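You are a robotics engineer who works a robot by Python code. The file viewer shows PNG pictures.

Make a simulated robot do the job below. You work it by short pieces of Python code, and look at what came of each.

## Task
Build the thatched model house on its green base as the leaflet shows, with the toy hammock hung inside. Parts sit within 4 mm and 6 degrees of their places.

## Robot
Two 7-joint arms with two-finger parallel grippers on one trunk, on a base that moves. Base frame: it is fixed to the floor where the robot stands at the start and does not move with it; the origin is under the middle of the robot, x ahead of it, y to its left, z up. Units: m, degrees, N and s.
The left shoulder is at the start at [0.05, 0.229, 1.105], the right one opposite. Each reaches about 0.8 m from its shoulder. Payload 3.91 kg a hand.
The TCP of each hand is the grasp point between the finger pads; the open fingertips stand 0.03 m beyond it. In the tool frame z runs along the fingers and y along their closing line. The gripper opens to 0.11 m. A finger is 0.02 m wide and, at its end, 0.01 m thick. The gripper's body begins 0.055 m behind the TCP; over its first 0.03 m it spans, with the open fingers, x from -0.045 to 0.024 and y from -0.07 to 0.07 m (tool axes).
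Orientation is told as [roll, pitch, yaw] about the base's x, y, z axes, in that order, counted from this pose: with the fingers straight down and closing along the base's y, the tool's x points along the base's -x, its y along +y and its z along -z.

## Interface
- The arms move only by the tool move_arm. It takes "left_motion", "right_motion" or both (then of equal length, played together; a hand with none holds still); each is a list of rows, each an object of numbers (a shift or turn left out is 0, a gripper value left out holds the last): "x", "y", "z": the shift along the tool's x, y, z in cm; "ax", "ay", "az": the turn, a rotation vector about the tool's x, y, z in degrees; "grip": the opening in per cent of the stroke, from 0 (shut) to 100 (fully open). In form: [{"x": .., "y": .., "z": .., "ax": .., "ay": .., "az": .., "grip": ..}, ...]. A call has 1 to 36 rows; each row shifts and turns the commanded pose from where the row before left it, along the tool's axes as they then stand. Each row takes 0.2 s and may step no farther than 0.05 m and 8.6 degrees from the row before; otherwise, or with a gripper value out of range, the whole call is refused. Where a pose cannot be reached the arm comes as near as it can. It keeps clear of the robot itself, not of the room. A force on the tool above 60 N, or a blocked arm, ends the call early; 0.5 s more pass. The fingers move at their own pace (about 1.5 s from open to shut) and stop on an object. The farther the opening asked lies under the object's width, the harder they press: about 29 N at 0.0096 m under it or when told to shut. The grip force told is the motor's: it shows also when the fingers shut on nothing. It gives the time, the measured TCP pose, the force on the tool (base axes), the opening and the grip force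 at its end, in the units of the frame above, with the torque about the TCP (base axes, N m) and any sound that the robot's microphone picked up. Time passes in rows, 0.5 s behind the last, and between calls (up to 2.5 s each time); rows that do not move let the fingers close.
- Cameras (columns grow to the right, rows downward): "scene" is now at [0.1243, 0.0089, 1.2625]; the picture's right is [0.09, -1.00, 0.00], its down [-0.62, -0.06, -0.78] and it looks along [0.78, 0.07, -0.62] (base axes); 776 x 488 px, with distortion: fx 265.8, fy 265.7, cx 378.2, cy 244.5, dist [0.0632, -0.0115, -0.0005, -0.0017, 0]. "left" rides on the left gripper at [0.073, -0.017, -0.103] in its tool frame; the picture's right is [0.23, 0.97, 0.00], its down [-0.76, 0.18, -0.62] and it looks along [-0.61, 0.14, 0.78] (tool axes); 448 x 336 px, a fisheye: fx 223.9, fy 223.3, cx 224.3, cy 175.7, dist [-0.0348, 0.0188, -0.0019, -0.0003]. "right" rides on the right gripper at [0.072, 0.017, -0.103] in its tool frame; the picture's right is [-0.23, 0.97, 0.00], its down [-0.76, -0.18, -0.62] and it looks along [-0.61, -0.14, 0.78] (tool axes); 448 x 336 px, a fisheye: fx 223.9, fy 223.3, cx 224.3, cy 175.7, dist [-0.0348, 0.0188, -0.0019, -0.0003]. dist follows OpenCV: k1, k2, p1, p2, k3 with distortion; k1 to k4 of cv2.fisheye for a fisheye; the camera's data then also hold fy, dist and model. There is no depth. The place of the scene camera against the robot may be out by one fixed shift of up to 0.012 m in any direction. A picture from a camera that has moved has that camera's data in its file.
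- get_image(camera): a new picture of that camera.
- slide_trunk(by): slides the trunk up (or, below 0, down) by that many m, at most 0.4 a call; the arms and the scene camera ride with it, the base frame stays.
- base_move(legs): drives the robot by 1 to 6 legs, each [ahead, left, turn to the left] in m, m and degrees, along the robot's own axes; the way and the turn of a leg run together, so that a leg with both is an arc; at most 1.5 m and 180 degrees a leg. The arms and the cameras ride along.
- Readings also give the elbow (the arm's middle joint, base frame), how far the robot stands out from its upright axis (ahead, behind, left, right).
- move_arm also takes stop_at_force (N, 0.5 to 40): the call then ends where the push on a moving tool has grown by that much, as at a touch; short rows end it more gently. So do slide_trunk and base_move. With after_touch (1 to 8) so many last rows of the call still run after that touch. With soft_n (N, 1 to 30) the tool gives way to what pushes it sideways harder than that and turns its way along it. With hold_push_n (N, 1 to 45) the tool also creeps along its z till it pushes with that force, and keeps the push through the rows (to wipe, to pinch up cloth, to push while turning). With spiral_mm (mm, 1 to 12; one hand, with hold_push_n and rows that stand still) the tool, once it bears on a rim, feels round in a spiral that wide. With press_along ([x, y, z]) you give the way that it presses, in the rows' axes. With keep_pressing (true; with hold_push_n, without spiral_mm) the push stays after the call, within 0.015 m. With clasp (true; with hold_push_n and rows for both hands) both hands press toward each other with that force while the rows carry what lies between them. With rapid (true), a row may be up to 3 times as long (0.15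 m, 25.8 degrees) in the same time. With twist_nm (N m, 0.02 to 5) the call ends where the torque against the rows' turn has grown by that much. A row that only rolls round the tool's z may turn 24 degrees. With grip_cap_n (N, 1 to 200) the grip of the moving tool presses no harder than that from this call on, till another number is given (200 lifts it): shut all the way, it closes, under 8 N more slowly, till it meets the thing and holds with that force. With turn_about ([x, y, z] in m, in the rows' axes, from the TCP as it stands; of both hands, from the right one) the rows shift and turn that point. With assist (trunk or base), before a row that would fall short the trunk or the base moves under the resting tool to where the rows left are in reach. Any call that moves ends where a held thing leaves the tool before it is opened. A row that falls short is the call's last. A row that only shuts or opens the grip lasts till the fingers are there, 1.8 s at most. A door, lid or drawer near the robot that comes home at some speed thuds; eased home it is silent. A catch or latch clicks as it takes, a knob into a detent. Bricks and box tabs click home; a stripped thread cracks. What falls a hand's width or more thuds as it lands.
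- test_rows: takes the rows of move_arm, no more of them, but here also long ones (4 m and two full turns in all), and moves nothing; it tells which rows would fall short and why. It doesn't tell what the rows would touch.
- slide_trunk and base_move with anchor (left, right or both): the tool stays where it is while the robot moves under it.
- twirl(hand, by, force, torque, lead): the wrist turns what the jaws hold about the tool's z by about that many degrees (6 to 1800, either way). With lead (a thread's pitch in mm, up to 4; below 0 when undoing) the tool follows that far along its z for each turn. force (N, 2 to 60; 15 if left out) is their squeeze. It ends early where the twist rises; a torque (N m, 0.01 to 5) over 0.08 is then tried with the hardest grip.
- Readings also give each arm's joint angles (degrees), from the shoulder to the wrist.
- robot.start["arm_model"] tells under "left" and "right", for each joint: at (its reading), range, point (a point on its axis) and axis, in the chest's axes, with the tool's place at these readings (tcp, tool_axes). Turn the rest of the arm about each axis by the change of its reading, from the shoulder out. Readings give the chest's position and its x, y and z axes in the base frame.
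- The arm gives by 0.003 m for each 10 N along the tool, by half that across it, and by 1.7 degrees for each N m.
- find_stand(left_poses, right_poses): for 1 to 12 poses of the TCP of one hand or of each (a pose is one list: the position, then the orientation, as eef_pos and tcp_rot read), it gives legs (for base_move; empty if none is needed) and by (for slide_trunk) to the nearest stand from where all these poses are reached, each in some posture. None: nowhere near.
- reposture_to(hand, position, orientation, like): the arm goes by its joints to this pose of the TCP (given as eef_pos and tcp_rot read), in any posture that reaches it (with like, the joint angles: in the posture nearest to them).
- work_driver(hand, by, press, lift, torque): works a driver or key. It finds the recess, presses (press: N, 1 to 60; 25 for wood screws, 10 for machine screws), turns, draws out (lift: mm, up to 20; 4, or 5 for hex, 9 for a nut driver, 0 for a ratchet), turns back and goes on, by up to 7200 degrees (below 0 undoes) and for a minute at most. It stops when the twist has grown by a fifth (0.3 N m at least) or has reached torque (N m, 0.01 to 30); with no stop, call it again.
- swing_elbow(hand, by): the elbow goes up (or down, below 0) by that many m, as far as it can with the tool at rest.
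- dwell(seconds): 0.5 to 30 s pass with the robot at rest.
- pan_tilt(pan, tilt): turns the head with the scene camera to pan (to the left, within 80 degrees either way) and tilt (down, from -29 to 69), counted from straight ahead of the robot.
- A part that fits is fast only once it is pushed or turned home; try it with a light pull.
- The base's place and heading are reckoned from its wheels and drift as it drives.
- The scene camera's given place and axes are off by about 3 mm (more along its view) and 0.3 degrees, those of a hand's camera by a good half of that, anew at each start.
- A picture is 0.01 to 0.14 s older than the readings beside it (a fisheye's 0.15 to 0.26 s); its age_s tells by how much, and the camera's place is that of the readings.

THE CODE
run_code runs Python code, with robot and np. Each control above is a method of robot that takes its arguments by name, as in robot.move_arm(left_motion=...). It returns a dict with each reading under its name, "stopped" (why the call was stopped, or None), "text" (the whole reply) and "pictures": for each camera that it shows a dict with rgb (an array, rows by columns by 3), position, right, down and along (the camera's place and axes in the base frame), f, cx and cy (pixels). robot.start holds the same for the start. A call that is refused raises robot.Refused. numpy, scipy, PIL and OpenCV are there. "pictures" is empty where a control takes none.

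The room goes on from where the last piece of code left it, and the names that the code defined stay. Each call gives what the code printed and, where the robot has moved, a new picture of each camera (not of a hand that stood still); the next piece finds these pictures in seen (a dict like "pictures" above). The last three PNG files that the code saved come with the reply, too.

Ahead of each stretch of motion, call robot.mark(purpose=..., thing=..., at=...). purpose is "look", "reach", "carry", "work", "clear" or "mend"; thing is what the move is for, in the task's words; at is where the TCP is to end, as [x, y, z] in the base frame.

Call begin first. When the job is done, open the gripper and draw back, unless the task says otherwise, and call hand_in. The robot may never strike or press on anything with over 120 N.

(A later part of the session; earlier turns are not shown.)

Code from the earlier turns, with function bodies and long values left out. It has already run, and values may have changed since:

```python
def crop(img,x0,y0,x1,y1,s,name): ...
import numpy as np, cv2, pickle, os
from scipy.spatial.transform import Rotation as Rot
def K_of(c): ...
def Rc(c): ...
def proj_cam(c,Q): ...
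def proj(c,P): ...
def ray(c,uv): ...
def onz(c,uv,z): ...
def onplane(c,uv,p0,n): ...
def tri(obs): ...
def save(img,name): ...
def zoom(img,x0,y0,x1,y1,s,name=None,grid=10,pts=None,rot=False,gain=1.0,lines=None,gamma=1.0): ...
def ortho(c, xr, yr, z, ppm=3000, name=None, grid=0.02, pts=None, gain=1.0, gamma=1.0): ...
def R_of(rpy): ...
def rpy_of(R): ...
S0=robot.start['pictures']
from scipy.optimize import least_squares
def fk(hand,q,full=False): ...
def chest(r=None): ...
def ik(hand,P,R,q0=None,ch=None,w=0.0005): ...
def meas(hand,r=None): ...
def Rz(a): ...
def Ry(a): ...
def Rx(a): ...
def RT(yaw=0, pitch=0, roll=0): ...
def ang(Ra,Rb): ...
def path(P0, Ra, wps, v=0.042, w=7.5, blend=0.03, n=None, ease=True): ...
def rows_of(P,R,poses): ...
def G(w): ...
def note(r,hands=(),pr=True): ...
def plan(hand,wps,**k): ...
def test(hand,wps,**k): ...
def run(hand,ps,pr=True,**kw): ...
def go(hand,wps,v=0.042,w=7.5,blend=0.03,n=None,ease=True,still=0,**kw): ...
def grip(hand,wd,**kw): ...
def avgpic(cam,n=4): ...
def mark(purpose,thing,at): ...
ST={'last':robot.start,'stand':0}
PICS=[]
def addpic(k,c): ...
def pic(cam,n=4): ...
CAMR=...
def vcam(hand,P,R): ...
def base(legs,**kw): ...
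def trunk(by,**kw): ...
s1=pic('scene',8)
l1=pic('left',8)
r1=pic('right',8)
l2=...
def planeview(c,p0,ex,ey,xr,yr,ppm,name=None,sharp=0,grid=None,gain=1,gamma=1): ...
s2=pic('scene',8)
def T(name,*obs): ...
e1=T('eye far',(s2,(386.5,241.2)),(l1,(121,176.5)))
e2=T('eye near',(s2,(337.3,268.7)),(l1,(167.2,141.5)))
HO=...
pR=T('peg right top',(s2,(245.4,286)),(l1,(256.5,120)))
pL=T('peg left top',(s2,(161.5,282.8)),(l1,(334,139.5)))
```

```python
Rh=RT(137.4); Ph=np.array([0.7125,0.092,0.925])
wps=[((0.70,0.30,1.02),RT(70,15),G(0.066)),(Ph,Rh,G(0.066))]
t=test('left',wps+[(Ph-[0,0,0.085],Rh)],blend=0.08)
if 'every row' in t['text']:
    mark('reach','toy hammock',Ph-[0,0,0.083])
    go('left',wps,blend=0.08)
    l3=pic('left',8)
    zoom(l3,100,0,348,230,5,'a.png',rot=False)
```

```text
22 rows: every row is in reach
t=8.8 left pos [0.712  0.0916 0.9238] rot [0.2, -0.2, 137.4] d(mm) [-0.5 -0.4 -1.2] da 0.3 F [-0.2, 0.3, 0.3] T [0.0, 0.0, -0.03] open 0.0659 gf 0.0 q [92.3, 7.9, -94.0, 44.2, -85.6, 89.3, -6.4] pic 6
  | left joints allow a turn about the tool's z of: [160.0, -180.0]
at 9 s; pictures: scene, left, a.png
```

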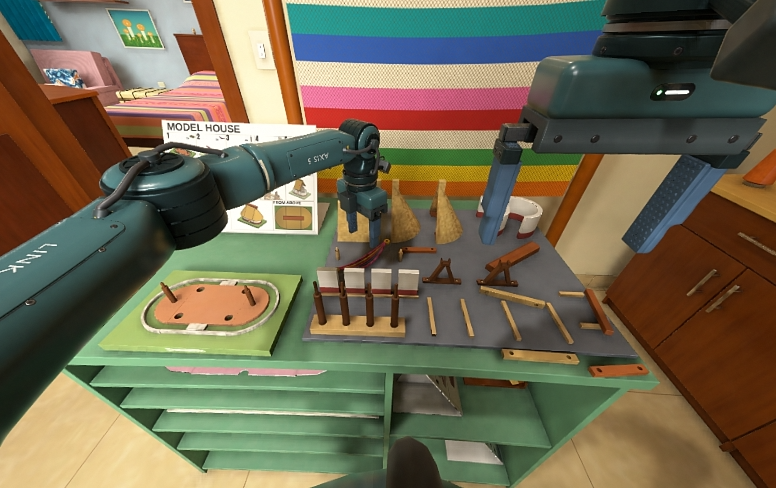

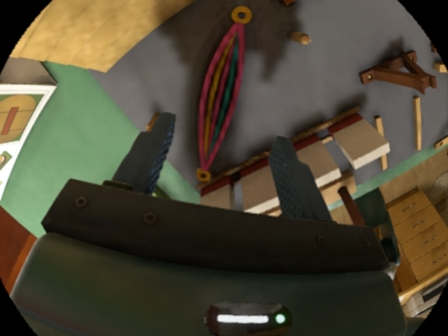

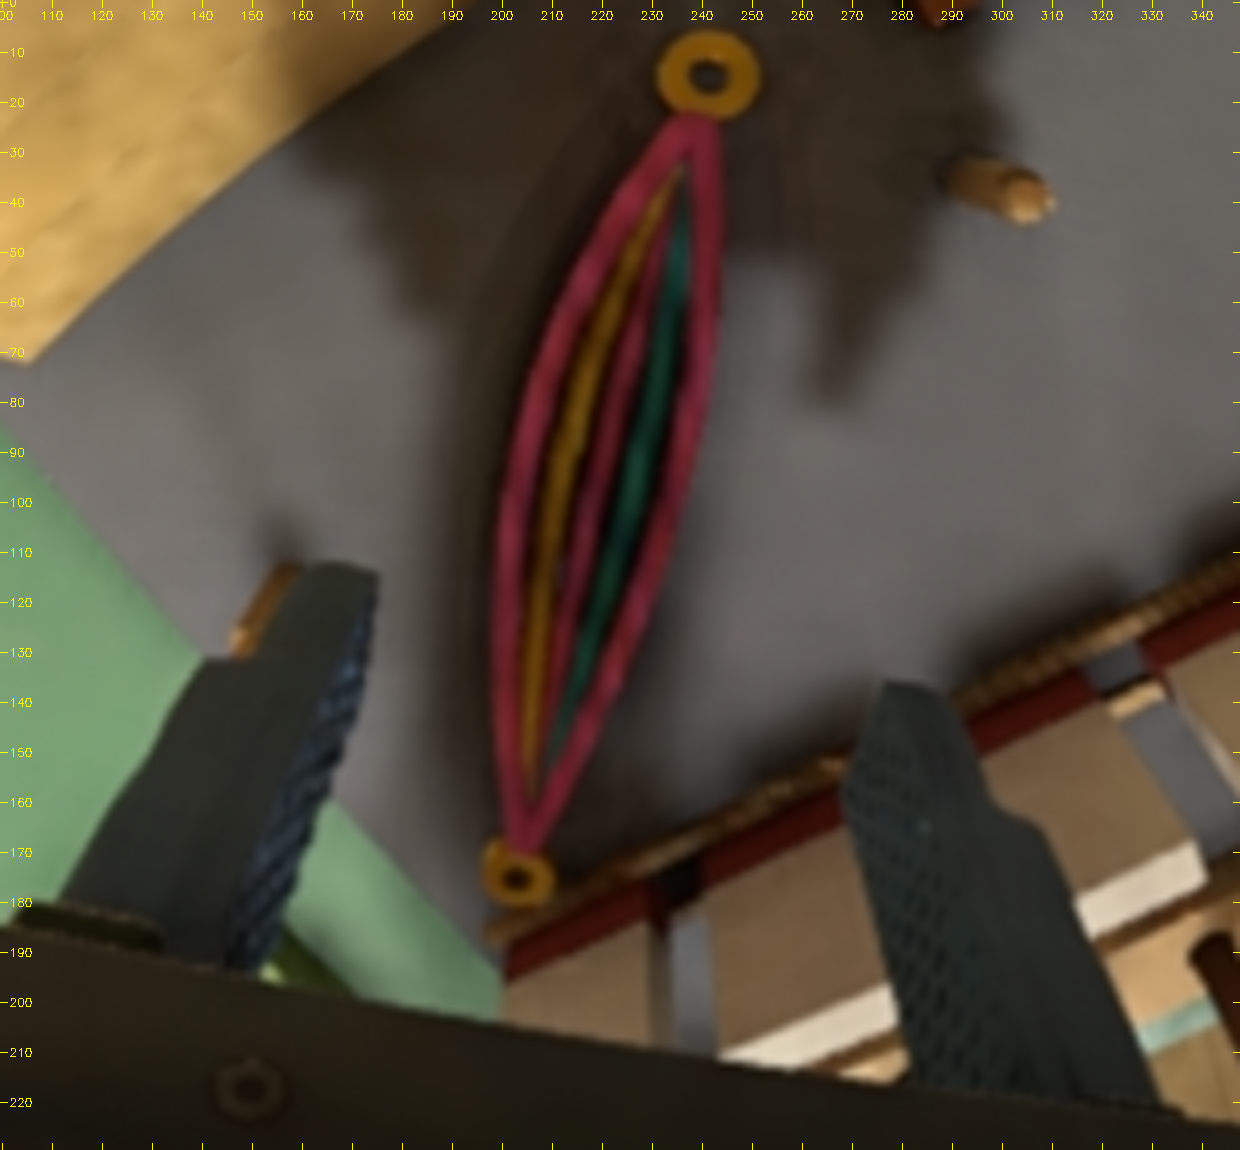

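```python
lib4 = r'''
OBS=[]   # (name, picture id, uv, sigma)
DIST=[]  # (name a, name b, length, sigma)
SAMEZ=[] # (name a, name b, sigma)
FIXZ={}
CAL={'scene':np.zeros(6),'left':np.zeros(6),'right':np.zeros(6)}
PCAL={}; SCAL={}; PT={}
def ob(name,c,uv,sg=0.4):
    global OBS
    i=c['id'] if isinstance(c,dict) else c
    OBS[:]=[o for o in OBS if not(o[0]==name and o[1]==i)]; OBS.append((name,i,np.array(uv,float),sg))
def nominal(c):
    # best guess of the camera's place from all readings
    k=c['cam']; p=np.array(c['position'],float); R=Rc(c)
    if k!='scene':
        Pm,Rm=c['meas']; p=0.6*p+0.4*(Pm+R@CAMR[k].T@CAMOFF2[k])
    return p,R
CAMOFF2={'left':np.array([0.073,-0.017,-0.1035]),'right':np.array([0.0725,0.017,-0.1028])}
def corrected(c,cal=None,pc=None,sc=None):
    k=c['cam']; cal=CAL[k] if cal is None else cal
    pc=PCAL.get(c['id'],np.zeros(6)) if pc is None else pc
    sc=SCAL.get(c['stand'],np.zeros(3)) if sc is None else sc
    p,R=nominal(c)
    F=c['chest'][1] if k=='scene' else R@CAMR[k].T
    p=p+F@cal[:3]*1e-3+pc[:3]*1e-3
    R=Rot.from_rotvec(np.radians(pc[3:])).as_matrix()@R@Rot.from_rotvec(np.radians(cal[3:])).as_matrix()
    if np.any(sc):
        o=c['chest'][0]*[1,1,0]; Z=Rz(sc[2]); p=o+Z@(p-o)+np.r_[sc[:2],0]*1e-3; R=Z@R
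    d=dict(c); d['position']=p; d['right'],d['down'],d['along']=R[:,0],R[:,1],R[:,2]; return d
def CC(c): return corrected(PICS[c] if not isinstance(c,dict) else c)
def ba(pr=True,show=()):
    from scipy.sparse import lil_matrix
    cnt={}
    for o in OBS: cnt.setdefault(o[0],[]).append(o)
    names=[n for n in cnt if len(cnt[n])>=2 or n in FIXZ]
    obs=[o for o in OBS if o[0] in names]; ids=sorted({o[1] for o in obs})
    stands=sorted({PICS[i]['stand'] for i in ids}); ref=ST['stand'] if ST['stand'] in stands else stands[-1]
    x0=[]; sg=[]; ix={}
    def add(key,v,s): ix[key]=slice(len(x0),len(x0)+len(v)); x0.extend(v); sg.extend(s)
    add('scene',CAL['scene'],[6,6,6,.3,.3,.3])
    for k in('left','right'): add(k,CAL[k],[1.5,1.5,1.5,.18,.18,.18])
    for i in ids: add(('p',i),PCAL.get(i,np.zeros(6)),[.45,.45,.45,.04,.04,.04])
    for s_ in stands: add(('s',s_),SCAL.get(s_,np.zeros(3)) if s_!=ref else np.zeros(3),[6,6,.5] if s_!=ref else [.001,.001,.0001])
    npri=len(x0); sg=np.array(sg)
    for n in names:
        if n not in PT:
            PT[n]=tri([(CC(o[1]),o[2]) for o in cnt[n]])[0] if len(cnt[n])>1 else onz(CC(cnt[n][0][1]),cnt[n][0][2],FIXZ[n][0])[0]
        add(('n',n),PT[n]*1000,[])
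    by={i:[o for o in obs if o[1]==i] for i in ids}
    def f(x):
        e=[x[:npri]/sg]; g=lambda n:x[ix[('n',n)]]
        for i in ids:
            c=PICS[i]; d=corrected(c,x[ix[c['cam']]],x[ix[('p',i)]],x[ix[('s',c['stand'])]])
            uv=proj(d,np.array([g(o[0]) for o in by[i]])/1000)
            e.append(((uv-np.array([o[2] for o in by[i]]))/np.array([o[3] for o in by[i]])[:,None]).ravel())
        e.append([(np.linalg.norm(g(a)-g(b))-L*1000)/(s*1000) for a,b,L,s in DIST if a in names and b in names])
        e.append([(g(a)[2]-g(b)[2])/(s*1000) for a,b,s in SAMEZ if a in names and b in names])
        e.append([(g(a)[2]-z*1000)/(s*1000) for a,(z,s) in FIXZ.items() if a in names])
        return np.concatenate(e)
    s=least_squares(f,np.array(x0,float),loss='soft_l1',f_scale=2.0,max_nfev=25); x=s.x
    cov=np.linalg.pinv(s.jac.T@s.jac); sd=np.sqrt(np.diag(cov))
    for k in CAL: CAL[k]=x[ix[k]]
    for i in ids: PCAL[i]=x[ix[('p',i)]]
    for s_ in stands: SCAL[s_]=x[ix[('s',s_)]] if s_!=ref else np.zeros(3)
    for n in names: PT[n]=x[ix[('n',n)]]/1000
    if pr:
        for k in CAL: print(k,CAL[k].round(2),'+-',sd[ix[k]].round(2))
        print('stands',{k:v.round(2).tolist() for k,v in SCAL.items()})
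        for n in names:
            res=[(o[1],np.round(proj(CC(o[1]),PT[n])[0]-o[2],1).tolist()) for o in cnt[n]]
            big=max(np.abs(r_[1]).max() for r_ in res)>1.2
            if big or show=='all' or any(n.startswith(q) for q in show): print(n,PT[n],'+-',sd[ix[('n',n)]].round(1),res)
'''
open('lib4.py','w').write(lib4); exec(lib4)
s0,r0,l0=PICS[0],PICS[1],PICS[2]
for n,a,b in [('h_nr',(228.5,317.5),(274.1,96.2)),('h_nl',(178.3,315.7),(317.8,108.8)),('h_fl',(200,289.2),(306.3,137)),('h_fr',(245.3,291.2),(264.1,127)),
   ('pegR',(245.4,286),(256.5,120)),('pegL',(161.5,282.8),(334,139.5)),('pegRf',(252.8,303.7),(253.2,108.8)),('pegLf',(174,300.3),(324.8,127.5)),
   ('e_far',(386.5,241.2),(121,176.5)),('e_near',(337.3,268.7),(167.2,141.5)),('sp1',(336.5,247.8),(170.4,172)),
   ('pin1',(314.3,281.5),(161.5,96.5)),('pin2',(341.3,282.3),(131.3,93.5)),('pin3',(368.6,283.2),(103.7,91.7)),('pin4',(395.7,284),(79.7,90.7))]:
    ob(n,s2,a); ob(n,l1,b)
ob('e_near',s2,(337.3,268.7),1.5)
for n,a,b in [('h_nr',(252.2,280.6),(258.9,139.3)),('h_fl',(225.3,259),(289.4,172)),('h_fr',(264.5,260.6),(250.2,165.2))]: ob(n,s0,a); ob(n,l0,b)
ob('h_nl',s0,(208.9,279.2))
for n,a,b,c_,d in [('wp1a',(496,308),(210.7,145.5),(510.8,352.3),(197.8,106.7)),('wp1b',(544.5,310.5),(172.8,155.3),(568.3,356.5),(156.8,119.2)),('tb1a',(569.5,319.8),(155,152.6),(598.8,369.2),(138.5,117))]:
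    ob(n,s0,a); ob(n,r0,b); ob(n,s1,c_); ob(n,r1,d)
ob('tb1b',s1,(639,367.3)); ob('tb1b',r1,(116.8,128.8))
ob('tb2a',s2,(406,248.4)); ob('tb2a',r1,(296,187.8)); ob('tb2b',s2,(431.8,248.5)); ob('tb2b',r1,(271.6,194))
ob('e_far',l3,(241.3,14.8),0.25); ob('e_near',l3,(203.1,175.0),0.25)
ob('sp2',s2,(400.4,249.3)); ob('sp2',r1,(304,182)); ob('sp2',l3,(308,40.3),0.8)
SAMEZ+= [('h_nr','h_nl',.0001),('h_nr','h_fl',.0001),('h_nr','h_fr',.0001),('pegR','pegL',.0002),('pegRf','h_nr',.0005),('pegLf','h_nr',.0005),('pin1','pin2',.0002),('pin1','pin3',.0002),('pin1','pin4',.0002),('wp1a','wp1b',.0001),('tb1a','tb1b',.0001),('tb2a','tb2b',.0001)]
ba(show='all')
d=PT['e_far']-PT['e_near']; print(np.linalg.norm(d),np.degrees(np.arctan2(d[1],d[0])),np.linalg.norm(PT['pegR']-PT['pegL']))
ortho(CC(l3),(0.63,0.80),(0.0,0.18),0.822,6000,'a.png',grid=0.01,gamma=0.7);
```

```text
Traceback (most recent call last):
  File "code15", line 92, in <module>
    ba(show='all')
    ~~^^^^^^^^^^^^
AttributeError: 'numpy.ndarray' object has no attribute 'extend'
at 9 s; pictures: none, as the robot has not moved
```

```python
lib4=lib4.replace("npri=len(x0); sg=np.array(sg)","npri=len(x0); sga=np.array(sg)").replace("x[:npri]/sg]","x[:npri]/sga]")
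open('lib4.py','w').write(lib4)
exec(lib4[lib4.index('def ob('):])
ba(show='all')
d=PT['e_far']-PT['e_near']; print(np.linalg.norm(d),np.degrees(np.arctan2(d[1],d[0])),np.linalg.norm(PT['pegR']-PT['pegL']))
ortho(CC(l3),(0.63,0.80),(0.0,0.18),0.822,6000,'a.png',grid=0.01,gamma=0.7);
```

```text
scene [-5.25 -1.48  1.04  0.31 -0.02  0.04] +- [2.35 2.37 2.17 0.21 0.17 0.17]
left [-3.23  0.87  1.62 -0.    0.11 -0.06] +- [1.34 0.94 1.57 0.15 0.14 0.16]
right [-0.55 -0.85 -1.52 -0.28 -0.1   0.13] +- [1.39 1.43 1.57 0.19 0.16 0.18]
stands {0: [0.16, -0.5, -0.0], 1: [0.0, 0.0, 0.0]}
h_nr [0.519  0.3302 0.8237] +- [1.6 1.6 4. ] [(7, [-0.0, -0.1]), (4, [-0.1, -0.0]), (0, [0.0, 0.1]), (2, [0.2, 0.0])]
h_nl [0.5158 0.4271 0.8237] +- [1.7 2.4 4. ] [(7, [0.0, 0.0]), (4, [0.1, -0.1]), (0, [-0.0, -0.1])]
h_fl [0.5843 0.4289 0.8237] +- [2.  2.5 4. ] [(7, [0.1, 0.0]), (4, [-0.2, -0.1]), (0, [-0.2, 0.0]), (2, [0.1, 0.2])]
h_fr [0.5871 0.332  0.8237] +- [1.9 1.7 4. ] [(7, [-0.2, -0.2]), (4, [-0.1, -0.2]), (0, [0.1, -0.0]), (2, [0.1, 0.0])]
pegR [0.5553 0.299  0.8765] +- [1.9 1.5 3.9] [(7, [-0.1, -0.0]), (4, [-0.0, -0.0])]
pegL [0.5503 0.46   0.8765] +- [2.  3.1 3.9] [(7, [-0.1, 0.1]), (4, [-0.1, 0.1])]
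pegRf [0.5551 0.2995 0.8237] +- [1.7 1.4 4. ] [(7, [0.1, 0.0]), (4, [0.1, 0.0])]
pegLf [0.5508 0.4614 0.8238] +- [1.9 2.8 4. ] [(7, [-0.1, 0.2]), (4, [-0.1, 0.2])]
e_far [0.7766 0.0389 0.8376] +- [1.1 1.  3. ] [(7, [0.1, -0.3]), (4, [0.2, -0.3]), (8, [0.0, -0.0])]
e_near [0.6559 0.1477 0.8402] +- [0.8 0.7 2.3] [(4, [0.1, 0.2]), (7, [-1.4, 0.1]), (8, [0.0, -0.0])]
sp1 [0.7301 0.1621 0.8428] +- [3.2 1.  4.2] [(7, [0.2, -0.3]), (4, [0.2, -0.2])]
pin1 [0.5256 0.1461 0.9336] +- [1.2 0.8 2.7] [(7, [0.2, -0.1]), (4, [0.1, -0.1])]
pin2 [0.5276 0.1002 0.9336] +- [1.2 1.  2.7] [(7, [0.0, 0.0]), (4, [0.0, 0.0])]
pin3 [0.5296 0.054  0.9336] +- [1.2 1.2 2.7] [(7, [-0.1, 0.1]), (4, [-0.1, 0.1])]
pin4 [0.5317 0.0084 0.9336] +- [1.3 1.5 2.7] [(7, [-0.2, 0.2]), (4, [-0.3, 0.2])]
wp1a [ 0.5057 -0.2061  0.8064] +- [2.9 2.7 5.9] [(0, [-0.1, -0.1]), (1, [-0.2, 0.0]), (3, [0.1, -0.1]), (5, [0.1, -0.2])]
wp1b [ 0.5094 -0.303   0.8064] +- [2.9 3.9 5.9] [(0, [-0.1, 0.1]), (1, [-0.5, -0.0]), (3, [-0.2, -0.1]), (5, [0.1, -0.1])]
tb1a [ 0.4914 -0.3427  0.8063] +- [3.3 4.9 7. ] [(0, [0.0, -0.1]), (1, [-0.0, 0.1]), (3, [0.0, 0.0]), (5, [0.1, -0.1])]
tb1b [ 0.5029 -0.4101  0.8063] +- [3.4 5.9 7. ] [(3, [0.0, 0.1]), (5, [0.1, 0.2])]
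tb2a [ 0.7793 -0.0138  0.8136] +- [5.9 1.5 5.6] [(7, [0.0, 0.0]), (5, [0.0, 0.0])]
tb2b [ 0.7855 -0.0828  0.8136] +- [6.  1.8 5.6] [(7, [0.0, 0.0]), (5, [0.0, 0.0])]
sp2 [0.7356 0.0005 0.8444] +- [1.2 1.4 2.6] [(7, [0.4, 0.2]), (5, [0.1, 0.4]), (8, [-0.5, 0.4])]
0.16250906757679268 -42.047062506631704 0.16105338504993255
at 9 s; pictures: a.png
```

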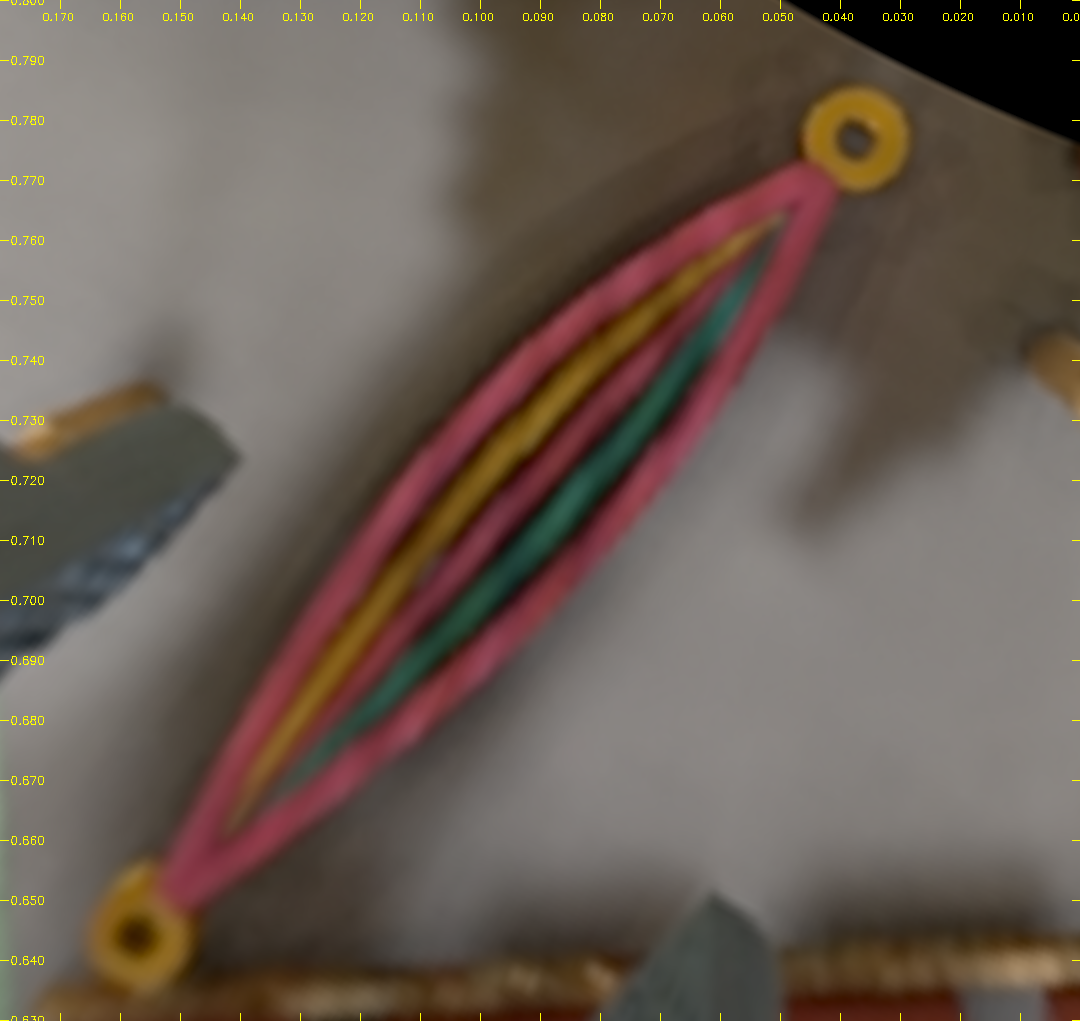

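```python
def toolcam(k,cal=None):
    cal=CAL[k] if cal is None else cal
    d=dict(S0[k]); U,_,Vt=np.linalg.svd(CAMR[k]); R=(U@Vt)@Rot.from_rotvec(np.radians(cal[3:])).as_matrix()
    d['position']=CAMOFF2[k]+cal[:3]*1e-3; d['right'],d['down'],d['along']=R[:,0],R[:,1],R[:,2]; return d
def fingers(k,o,cal=None):
    c=toolcam(k,cal); L=[]
    for sgn in(-1,1):
        y=sgn*o/2; y2=sgn*(o/2+0.01)
        L.append(proj(c,[(.01,y,-.04),(.01,y,0),(.01,y,.03),(-.01,y,.03),(-.01,y,0),(-.01,y,-.04)]))
        L.append(proj(c,[(.01,y,.03),(.01,y2,.03),(.01,y2,.015)]))
    return L
Z=np.zeros(6)
a=np.hstack([zoom(l3,135,100,195,160,10,lines=fingers('left',.0659,Z),gamma=.6),zoom(l3,250,120,310,180,10,lines=fingers('left',.0659,Z),gamma=.6)])
b=np.hstack([zoom(l2,100,95,160,155,10,lines=fingers('left',.1101,Z),gamma=.6),zoom(l2,280,130,340,190,10,lines=fingers('left',.1101,Z),gamma=.6)])
save(np.vstack([a,b]),'a.png')
a=np.hstack([zoom(r1,110,130,170,190,10,lines=fingers('right',.11,Z),gamma=.6),zoom(r1,285,95,345,155,10,lines=fingers('right',.11,Z),gamma=.6)])
save(a,'b.png')
```

```text
at 9 s; pictures: a.png, b.png
```

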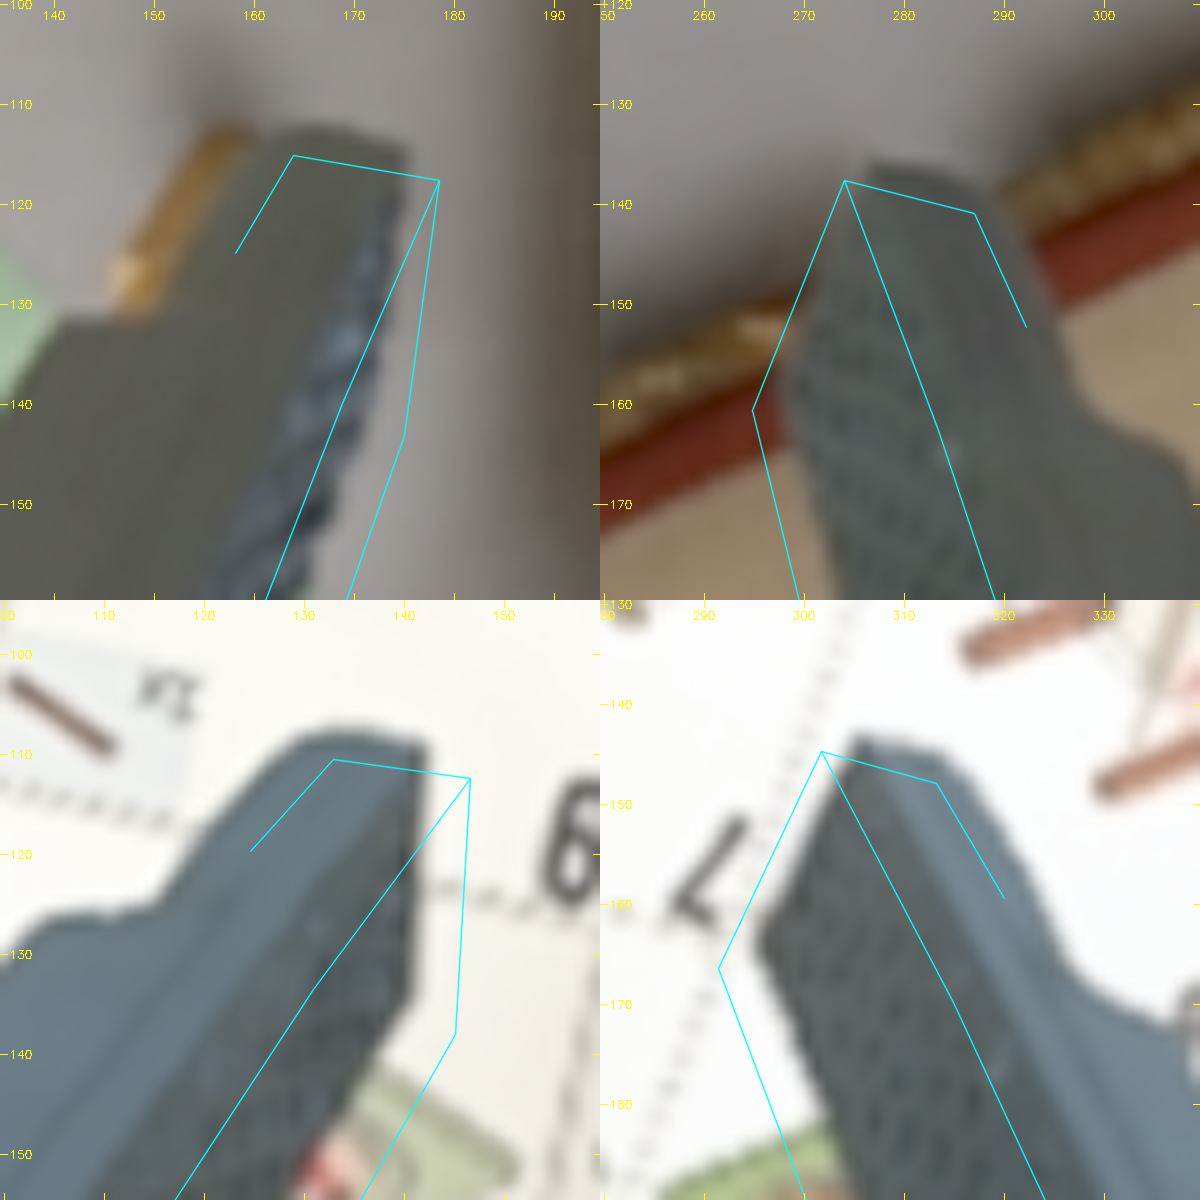

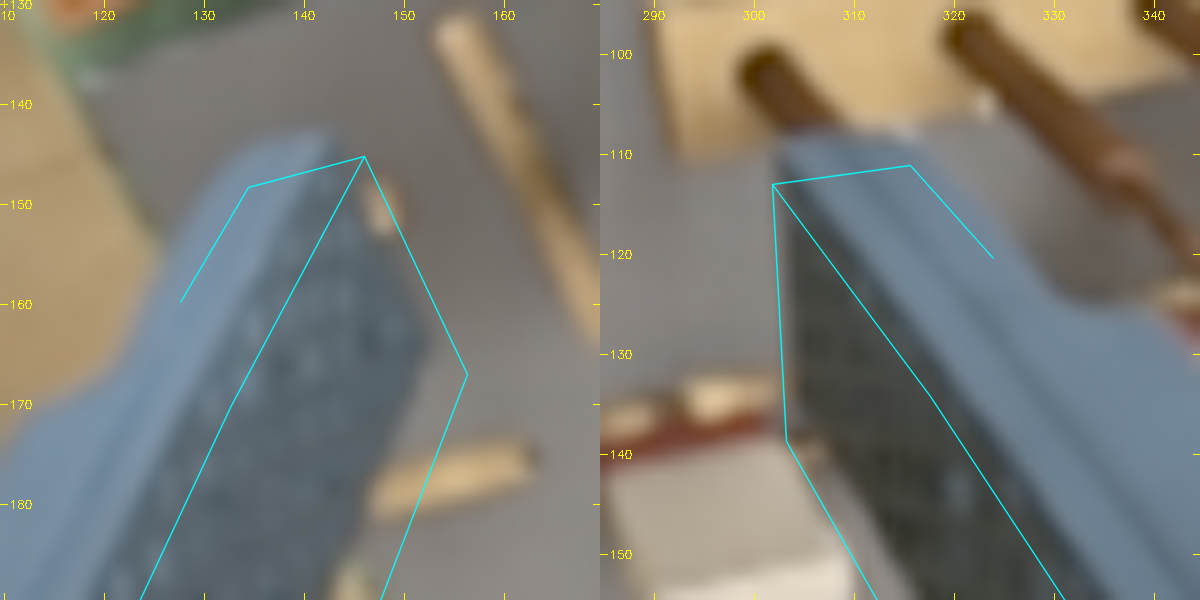

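```python
FING=[('left',.0659,-1,1,(175.5,114.2)),('left',.0659,1,1,(276.5,135.4)),('left',.0659,1,-1,(267.6,157.5)),
('left',.1101,-1,1,(142.4,108.8)),('left',.1101,-1,-1,(141.0,134.7)),('left',.1101,1,1,(305,143)),('left',.1101,1,-1,(295,163.7)),
('right',.11,-1,1,(142.3,142.5)),('right',.11,-1,-1,(152.8,163.8)),('right',.11,1,1,(302.3,108.8)),('right',.11,1,-1,(304,134.7))]
FG=[np.zeros(4)]
def fres(cals,g):
    return np.concatenate([proj(toolcam(k,cals[k]),[(g[3]*1e-3+sx*(.01+g[2]*1e-3),sy*(o/2+g[0]*1e-3),.03+g[1]*1e-3)])[0]-uv for k,o,sy,sx,uv in FING])
lib4=lib4.replace("    npri=len(x0)","    add('fg',FG[0],[1.0,0.7,0.5,0.2])\n    npri=len(x0)").replace("        return np.concatenate(e)","        e.append(fres({k:x[ix[k]] for k in('left','right')},x[ix['fg']])/0.4)\n        return np.concatenate(e)").replace("    for k in CAL: CAL[k]=x[ix[k]]","    FG[0]=x[ix['fg']]\n    for k in CAL: CAL[k]=x[ix[k]]").replace("[1.5,1.5,1.5,.18,.18,.18]","[1.8,1.8,2.2,.18,.18,.18]")
exec(lib4[lib4.index('def ob('):])
DIST+=[('e_far','e_near',0.160,0.0005),('pegR','pegL',0.160,0.0005)]
ba(show=('h_nr','peg','e_','pin1','wp1a','tb2a','sp'))
print(FG,fres(CAL,FG[0]).round(1))
d=PT['e_far']-PT['e_near']; print(np.linalg.norm(d),np.degrees(np.arctan2(d[1],d[0])),np.linalg.norm(PT['pegR']-PT['pegL']),(PT['e_far']+PT['e_near'])/2)
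```

```text
scene [-2.5   0.13 -1.88  0.37  0.    0.11] +- [1.6  1.89 1.95 0.21 0.14 0.14]
left [-4.34  0.78  3.73 -0.09  0.07  0.07] +- [0.66 0.36 1.01 0.14 0.11 0.1 ]
right [-3.01  0.53  0.78 -0.25 -0.02  0.08] +- [0.65 0.47 0.98 0.16 0.13 0.12]
stands {0: [0.54, -0.08, -0.04], 1: [0.0, 0.0, 0.0]}
h_nr [0.5203 0.3295 0.8246] +- [1.2 1.2 2.7] [(7, [-0.0, -0.0]), (4, [-0.1, -0.0]), (0, [0.0, 0.1]), (2, [0.1, 0.0])]
pegR [0.5563 0.2984 0.8771] +- [1.3 1.1 2.3] [(7, [-0.1, -0.0]), (4, [-0.0, -0.0])]
pegL [0.5516 0.4584 0.8771] +- [1.3 1.3 2.3] [(7, [-0.1, 0.1]), (4, [-0.1, 0.0])]
pegRf [0.5561 0.299  0.8246] +- [1.4 1.1 2.7] [(7, [0.1, 0.0]), (4, [0.1, 0.0])]
pegLf [0.5522 0.4599 0.8246] +- [1.5 1.9 2.7] [(7, [-0.1, 0.2]), (4, [-0.1, 0.2])]
e_far [0.7753 0.04   0.8389] +- [0.6 0.5 1.8] [(7, [0.1, -0.4]), (4, [0.3, -0.3]), (8, [0.0, 0.0])]
e_near [0.6565 0.1476 0.8407] +- [0.6 0.5 1.3] [(4, [-0.0, 0.3]), (7, [-1.1, 0.1]), (8, [0.0, -0.0])]
sp1 [0.7292 0.1621 0.8442] +- [3.1 0.9 3.4] [(7, [0.2, -0.3]), (4, [0.2, -0.2])]
pin1 [0.5262 0.1466 0.9339] +- [1.  0.7 1.8] [(7, [0.1, -0.1]), (4, [0.1, -0.1])]
wp1a [ 0.5079 -0.2039  0.8047] +- [2.3 1.7 4.8] [(0, [-0.1, -0.0]), (1, [-0.2, 0.1]), (3, [0.1, -0.0]), (5, [0.2, -0.1])]
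tb2a [ 0.7779 -0.0122  0.8149] +- [5.3 1.1 4.8] [(7, [0.0, 0.1]), (5, [0.0, 0.1])]
sp2 [0.7349 0.0021 0.8449] +- [0.8 0.8 1.7] [(7, [0.4, 0.2]), (5, [0.1, 0.3]), (8, [-0.4, 0.3])]
[array([ 0.7633, -0.4052, -0.4411, -0.0129])] [-0.1 -0.2  0.2 -0.2 -0.2  0.6  0.1  0.1  0.1 -0.4  0.1 -0.3 -0.2  0.5  0.2  0.1 -0.1 -0.   0.1  0.3 -0.1 -0.5]
0.16023479094781945 -42.1552491955682 0.16001816478112327 [0.7159 0.0938 0.8398]
at 9 s; pictures: none, as the robot has not moved
```

```python
Rh=RT(137.85); xy=np.array([0.7159,0.0940,0])
Zv=np.array([0,0,1.])
go('left',[(xy+0.848*Zv,Rh,G(0.052))],v=0.03)
l4=pic('left',6)
ps=[(xy+z*Zv,Rh,None) for z in np.arange(0.845,0.826,-0.002)]
r=run('left',ps,stop_at_force=2.5)
print(r['text'])
zoom(l4,100,0,348,230,5,'a.png',gamma=.7);
```

```text
t=10.3 left pos [0.7164 0.0943 0.8457] rot [0.3, -0.2, 137.8] d(mm) [ 0.5  0.3 -2.3] da 0.4 F [-0.4, -0.2, 0.8] T [-0.01, -0.01, -0.02] open 0.0519 gf 0.0 q [85.1, 6.0, -95.9, 39.4, -88.0, 82.4, -8.6] pic 8
  | left joints allow a turn about the tool's z of: [160.0, -180.0]
t=11.8 left pos [0.716  0.0955 0.8398] rot [0.3, -0.2, 137.8] d(mm) [0. 0. 0.] da 0.0 F [-0.8, -0.4, 0.2] T [0.0, -0.02, -0.01] open 0.0519 gf 0.0 q [84.4, 5.8, -96.1, 39.1, -88.2, 81.7, -8.7] pic 9
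STOPPED stopped in row 5 (left hand): the force on the tool changed by as much as was asked; the commanded pose now lies on the row's line, as far along as the tool got
  | left joints allow a turn about the tool's z of: [160.0, -180.0] | stopped in row 5 (left hand): the force on the tool changed by as much as was asked; the commanded pose now lies on the row's line, as far along as the tool got
time_s: 11.8
left_eef_pos: [0.716, 0.0955, 0.8398]
left_tcp_rot: [0.3, -0.2, 137.8]
left_force: [-0.8, -0.4, 0.2]
left_ft_torque: [0.0, -0.02, -0.01]
left_opening: 0.0519
left_finger_force: 0.0
left_joint angles: [84.4, 5.8, -96.1, 39.1, -88.2, 81.7, -8.7]
left_elbow: [0.4597, 0.2427, 1.0711]
right_eef_pos: [0.4268, -0.1317, 1.1442]
right_tcp_rot: [0.0, -0.1, 0.1]
right_force: [-0.2, 0.2, -0.8]
right_ft_torque: [0.01, 0.03, 0.02]
right_opening: 0.1099
right_finger_force: 0.0
right_joint angles: [108.8, 36.3, -65.3, 112.6, -59.6, 115.1, -93.3]
right_elbow: [0.3935, -0.396, 1.1969]
left joints allow a turn about the tool's z of: [160.0, -180.0]
trunk travel left (down, up): [-0.325, 0.178]
robot x, y, heading: [0.1019, -0.0033, 0.2]
stands out: [0.709, 0.295, 0.306, 0.466]
chest position: [0.0993, -0.0003, 1.1058]
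chest axes: [[1.0, 0.0016, 0.0], [-0.0016, 1.0, 0.0], [0.0, 0.0, 1.0]]
head pan, tilt: [5.4, 38.5]
stopped in row 5 (left hand): the force on the tool changed by as much as was asked; the commanded pose now lies on the row's line, as far along as the tool got
at 12 s; pictures: scene, left, a.png
```

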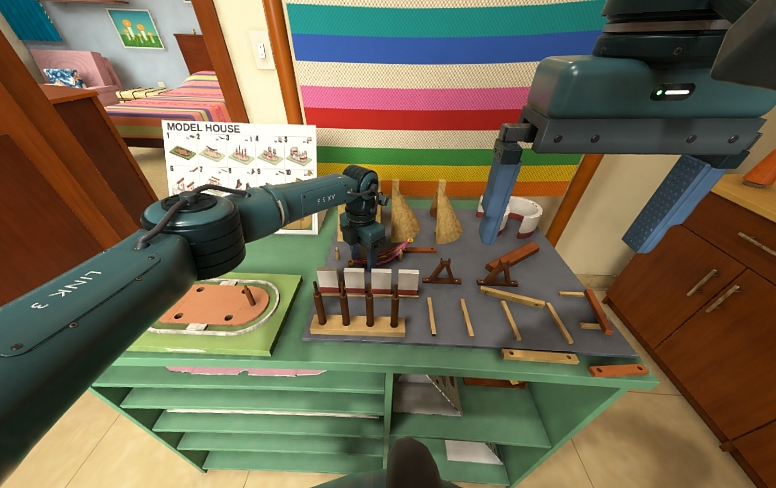

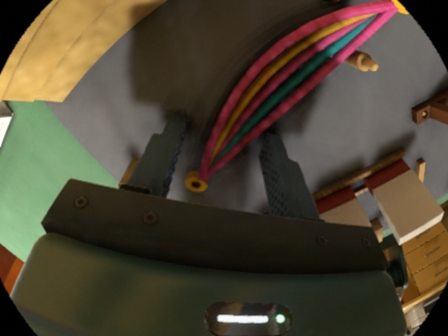

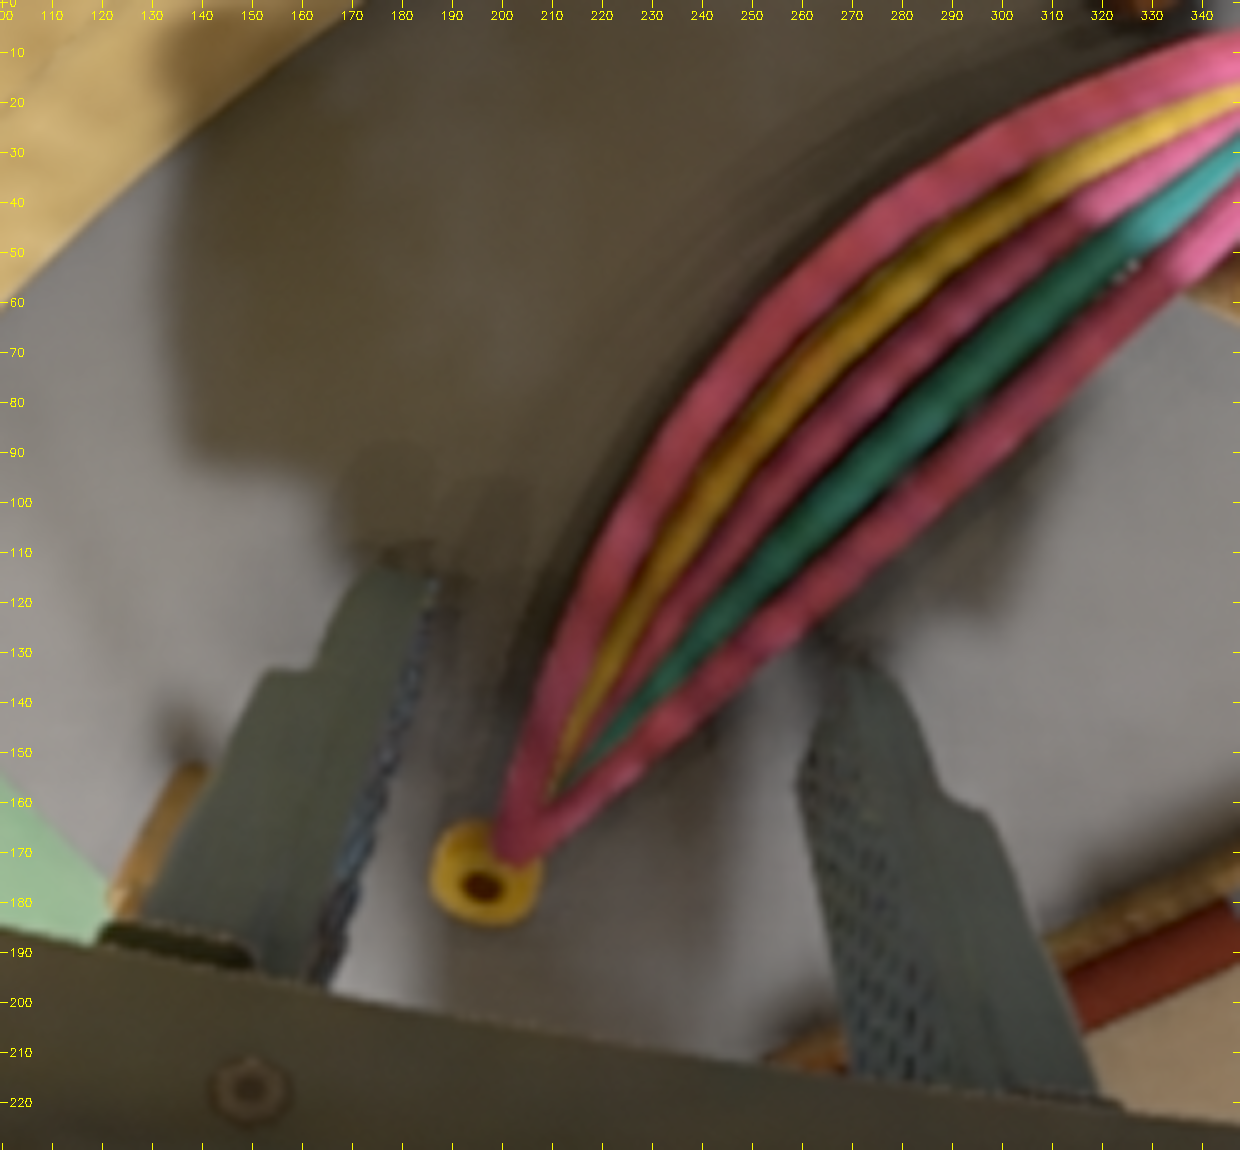

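```python
l5=pic('left',8); s5=pic('scene',8)
zoom(l5,110,0,448,230,4,'a.png',gamma=.7,grid=20)
zoom(s5,310,205,450,305,9,'b.png',gamma=.8)
print(np.abs(l5['rgb']-l4['rgb']).mean())
```

```text
7.606072
at 12 s; pictures: a.png, b.png
```

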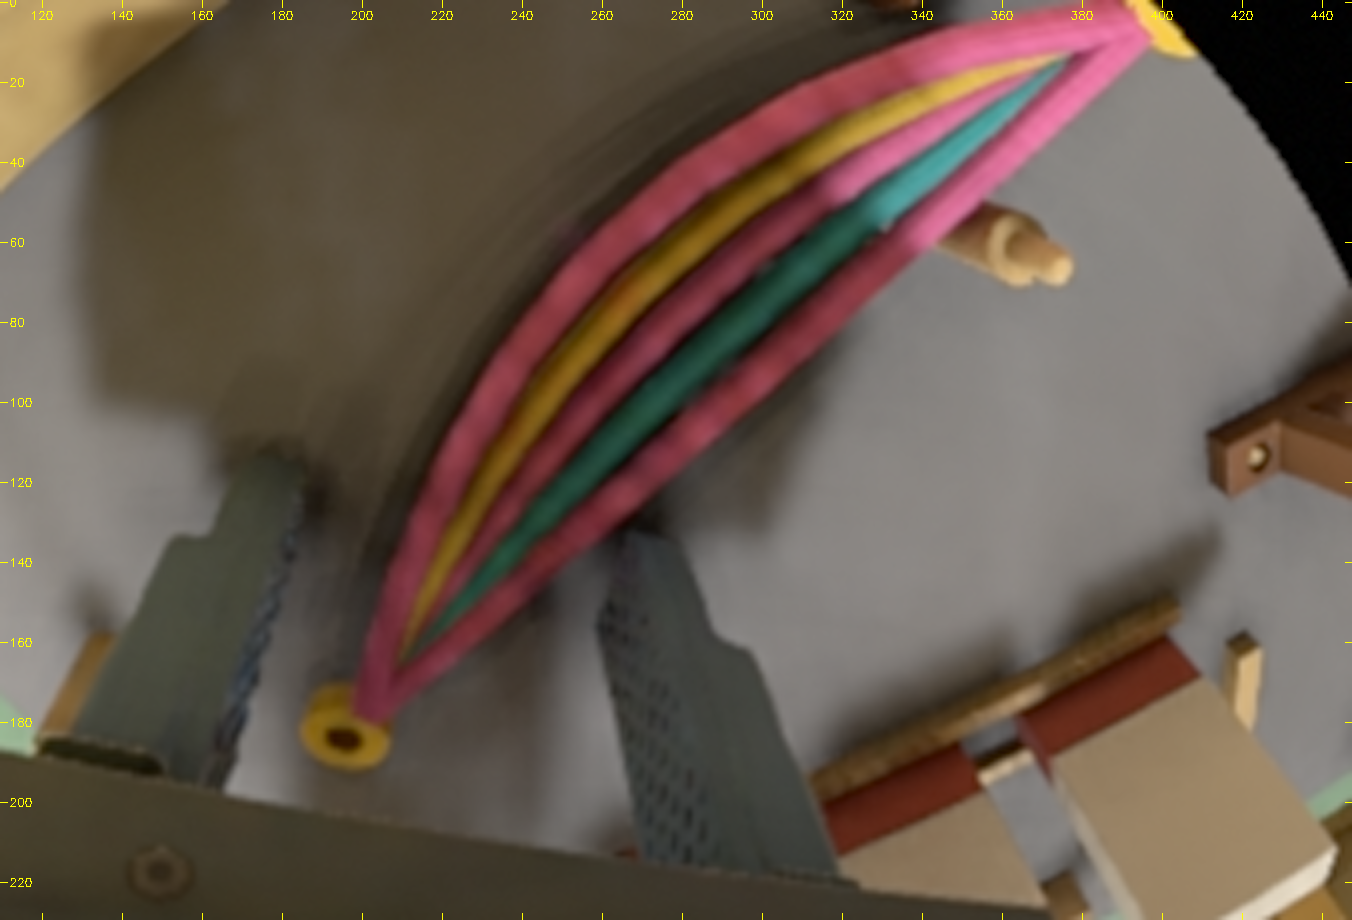

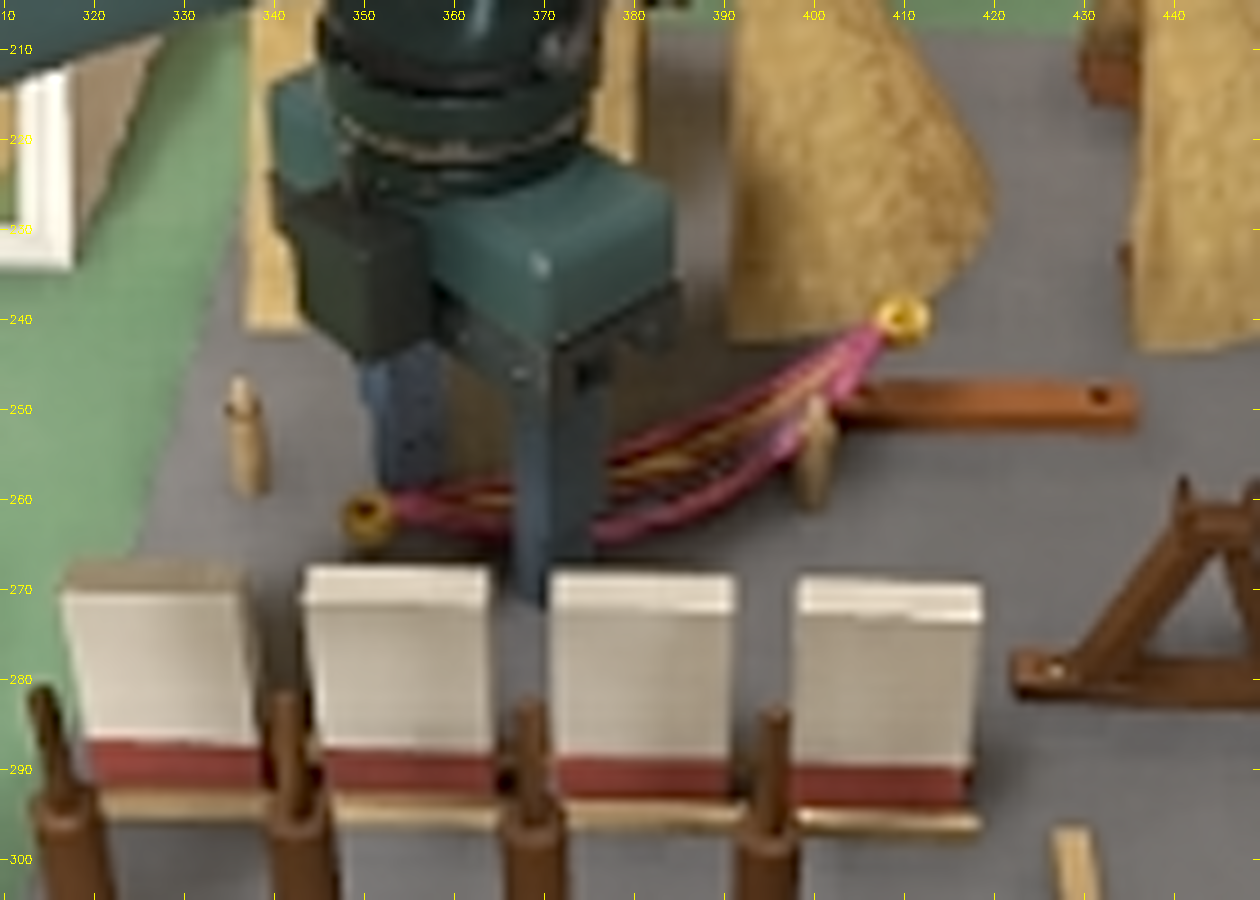

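```python
ob('e2_near',l5,(195.5,183.8),.3); ob('e2_near',s5,(350.4,261.3)); ob('e2_far',s5,(410,239.7)); ob('e2_far',l5,(405,-2),4)
ob('sp2',l5,(374,66.3),0.6); ob('sp2',s5,(400.6,249.2),.6)
ob('tr1a',l5,(424,113.3)); ob('tr1a',s5,(426.8,279.1)); ob('tr1a',r1,(274.8,158.2),.6)
ob('w4tr',l5,(443.5,211.5),.7); ob('w4tr',s5,(418.3,273.6),.5); ob('w4tr',l3,(388.5,150.8),1.0)
DIST.append(('e2_far','e2_near',.16,.0005))
ba(show=('e2','sp2','tr1','w4','h_nr','pin1'))
d=PT['e2_far']-PT['e2_near']; print(np.linalg.norm(d),np.degrees(np.arctan2(d[1],d[0])),(PT['e2_far']+PT['e2_near'])/2)
ortho(CC(l5),(0.66,0.80),(-0.03,0.14),0.818,6000,'a.png',grid=0.01,gamma=0.7);
zoom(l3,340,30,448,200,6,'b.png',gamma=.7);
```

```text
scene [-2.42 -0.39 -2.06  0.42 -0.04  0.09] +- [1.59 1.8  1.91 0.2  0.14 0.14]
left [-4.48  0.85  3.84 -0.07  0.06  0.07] +- [0.63 0.34 0.99 0.13 0.11 0.1 ]
right [-3.02  0.38  0.84 -0.25  0.03  0.08] +- [0.63 0.45 0.96 0.15 0.12 0.12]
stands {0: [0.8, -0.32, -0.01], 1: [0.0, 0.0, 0.0]}
h_nr [0.5202 0.3293 0.8249] +- [1.2 1.1 2.6] [(7, [-0.0, -0.1]), (4, [-0.2, -0.0]), (0, [0.0, 0.1]), (2, [0.1, 0.1])]
pin1 [0.5263 0.1465 0.9339] +- [0.9 0.7 1.8] [(7, [0.1, -0.1]), (4, [0.1, -0.1])]
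sp2 [0.7347 0.0027 0.8455] +- [0.7 0.7 1.3] [(7, [0.2, 0.2]), (5, [0.2, 0.4]), (8, [-0.5, 1.0]), (10, [0.2, -0.3]), (11, [-0.0, 0.4])]
e2_near [0.7011 0.1245 0.8273] +- [0.8 0.7 1.3] [(10, [0.1, -0.0]), (11, [-0.4, -0.3])]
e2_far [ 0.7648 -0.0196  0.8552] +- [1.6 0.9 1.9] [(11, [-0.0, -0.0]), (10, [-0.4, 0.7])]
tr1a [ 0.6681 -0.0615  0.8157] +- [0.8 0.8 1.2] [(10, [0.0, -0.0]), (11, [-0.0, 0.1]), (5, [0.1, 0.0])]
w4tr [ 0.623  -0.0384  0.8761] +- [1.3 1.  1.3] [(10, [-1.2, 0.9]), (11, [1.5, -0.3]), (8, [0.3, -3.8])]
0.1600440539388529 -66.19410205878137 [0.7329 0.0524 0.8413]
at 12 s; pictures: a.png, b.png
```

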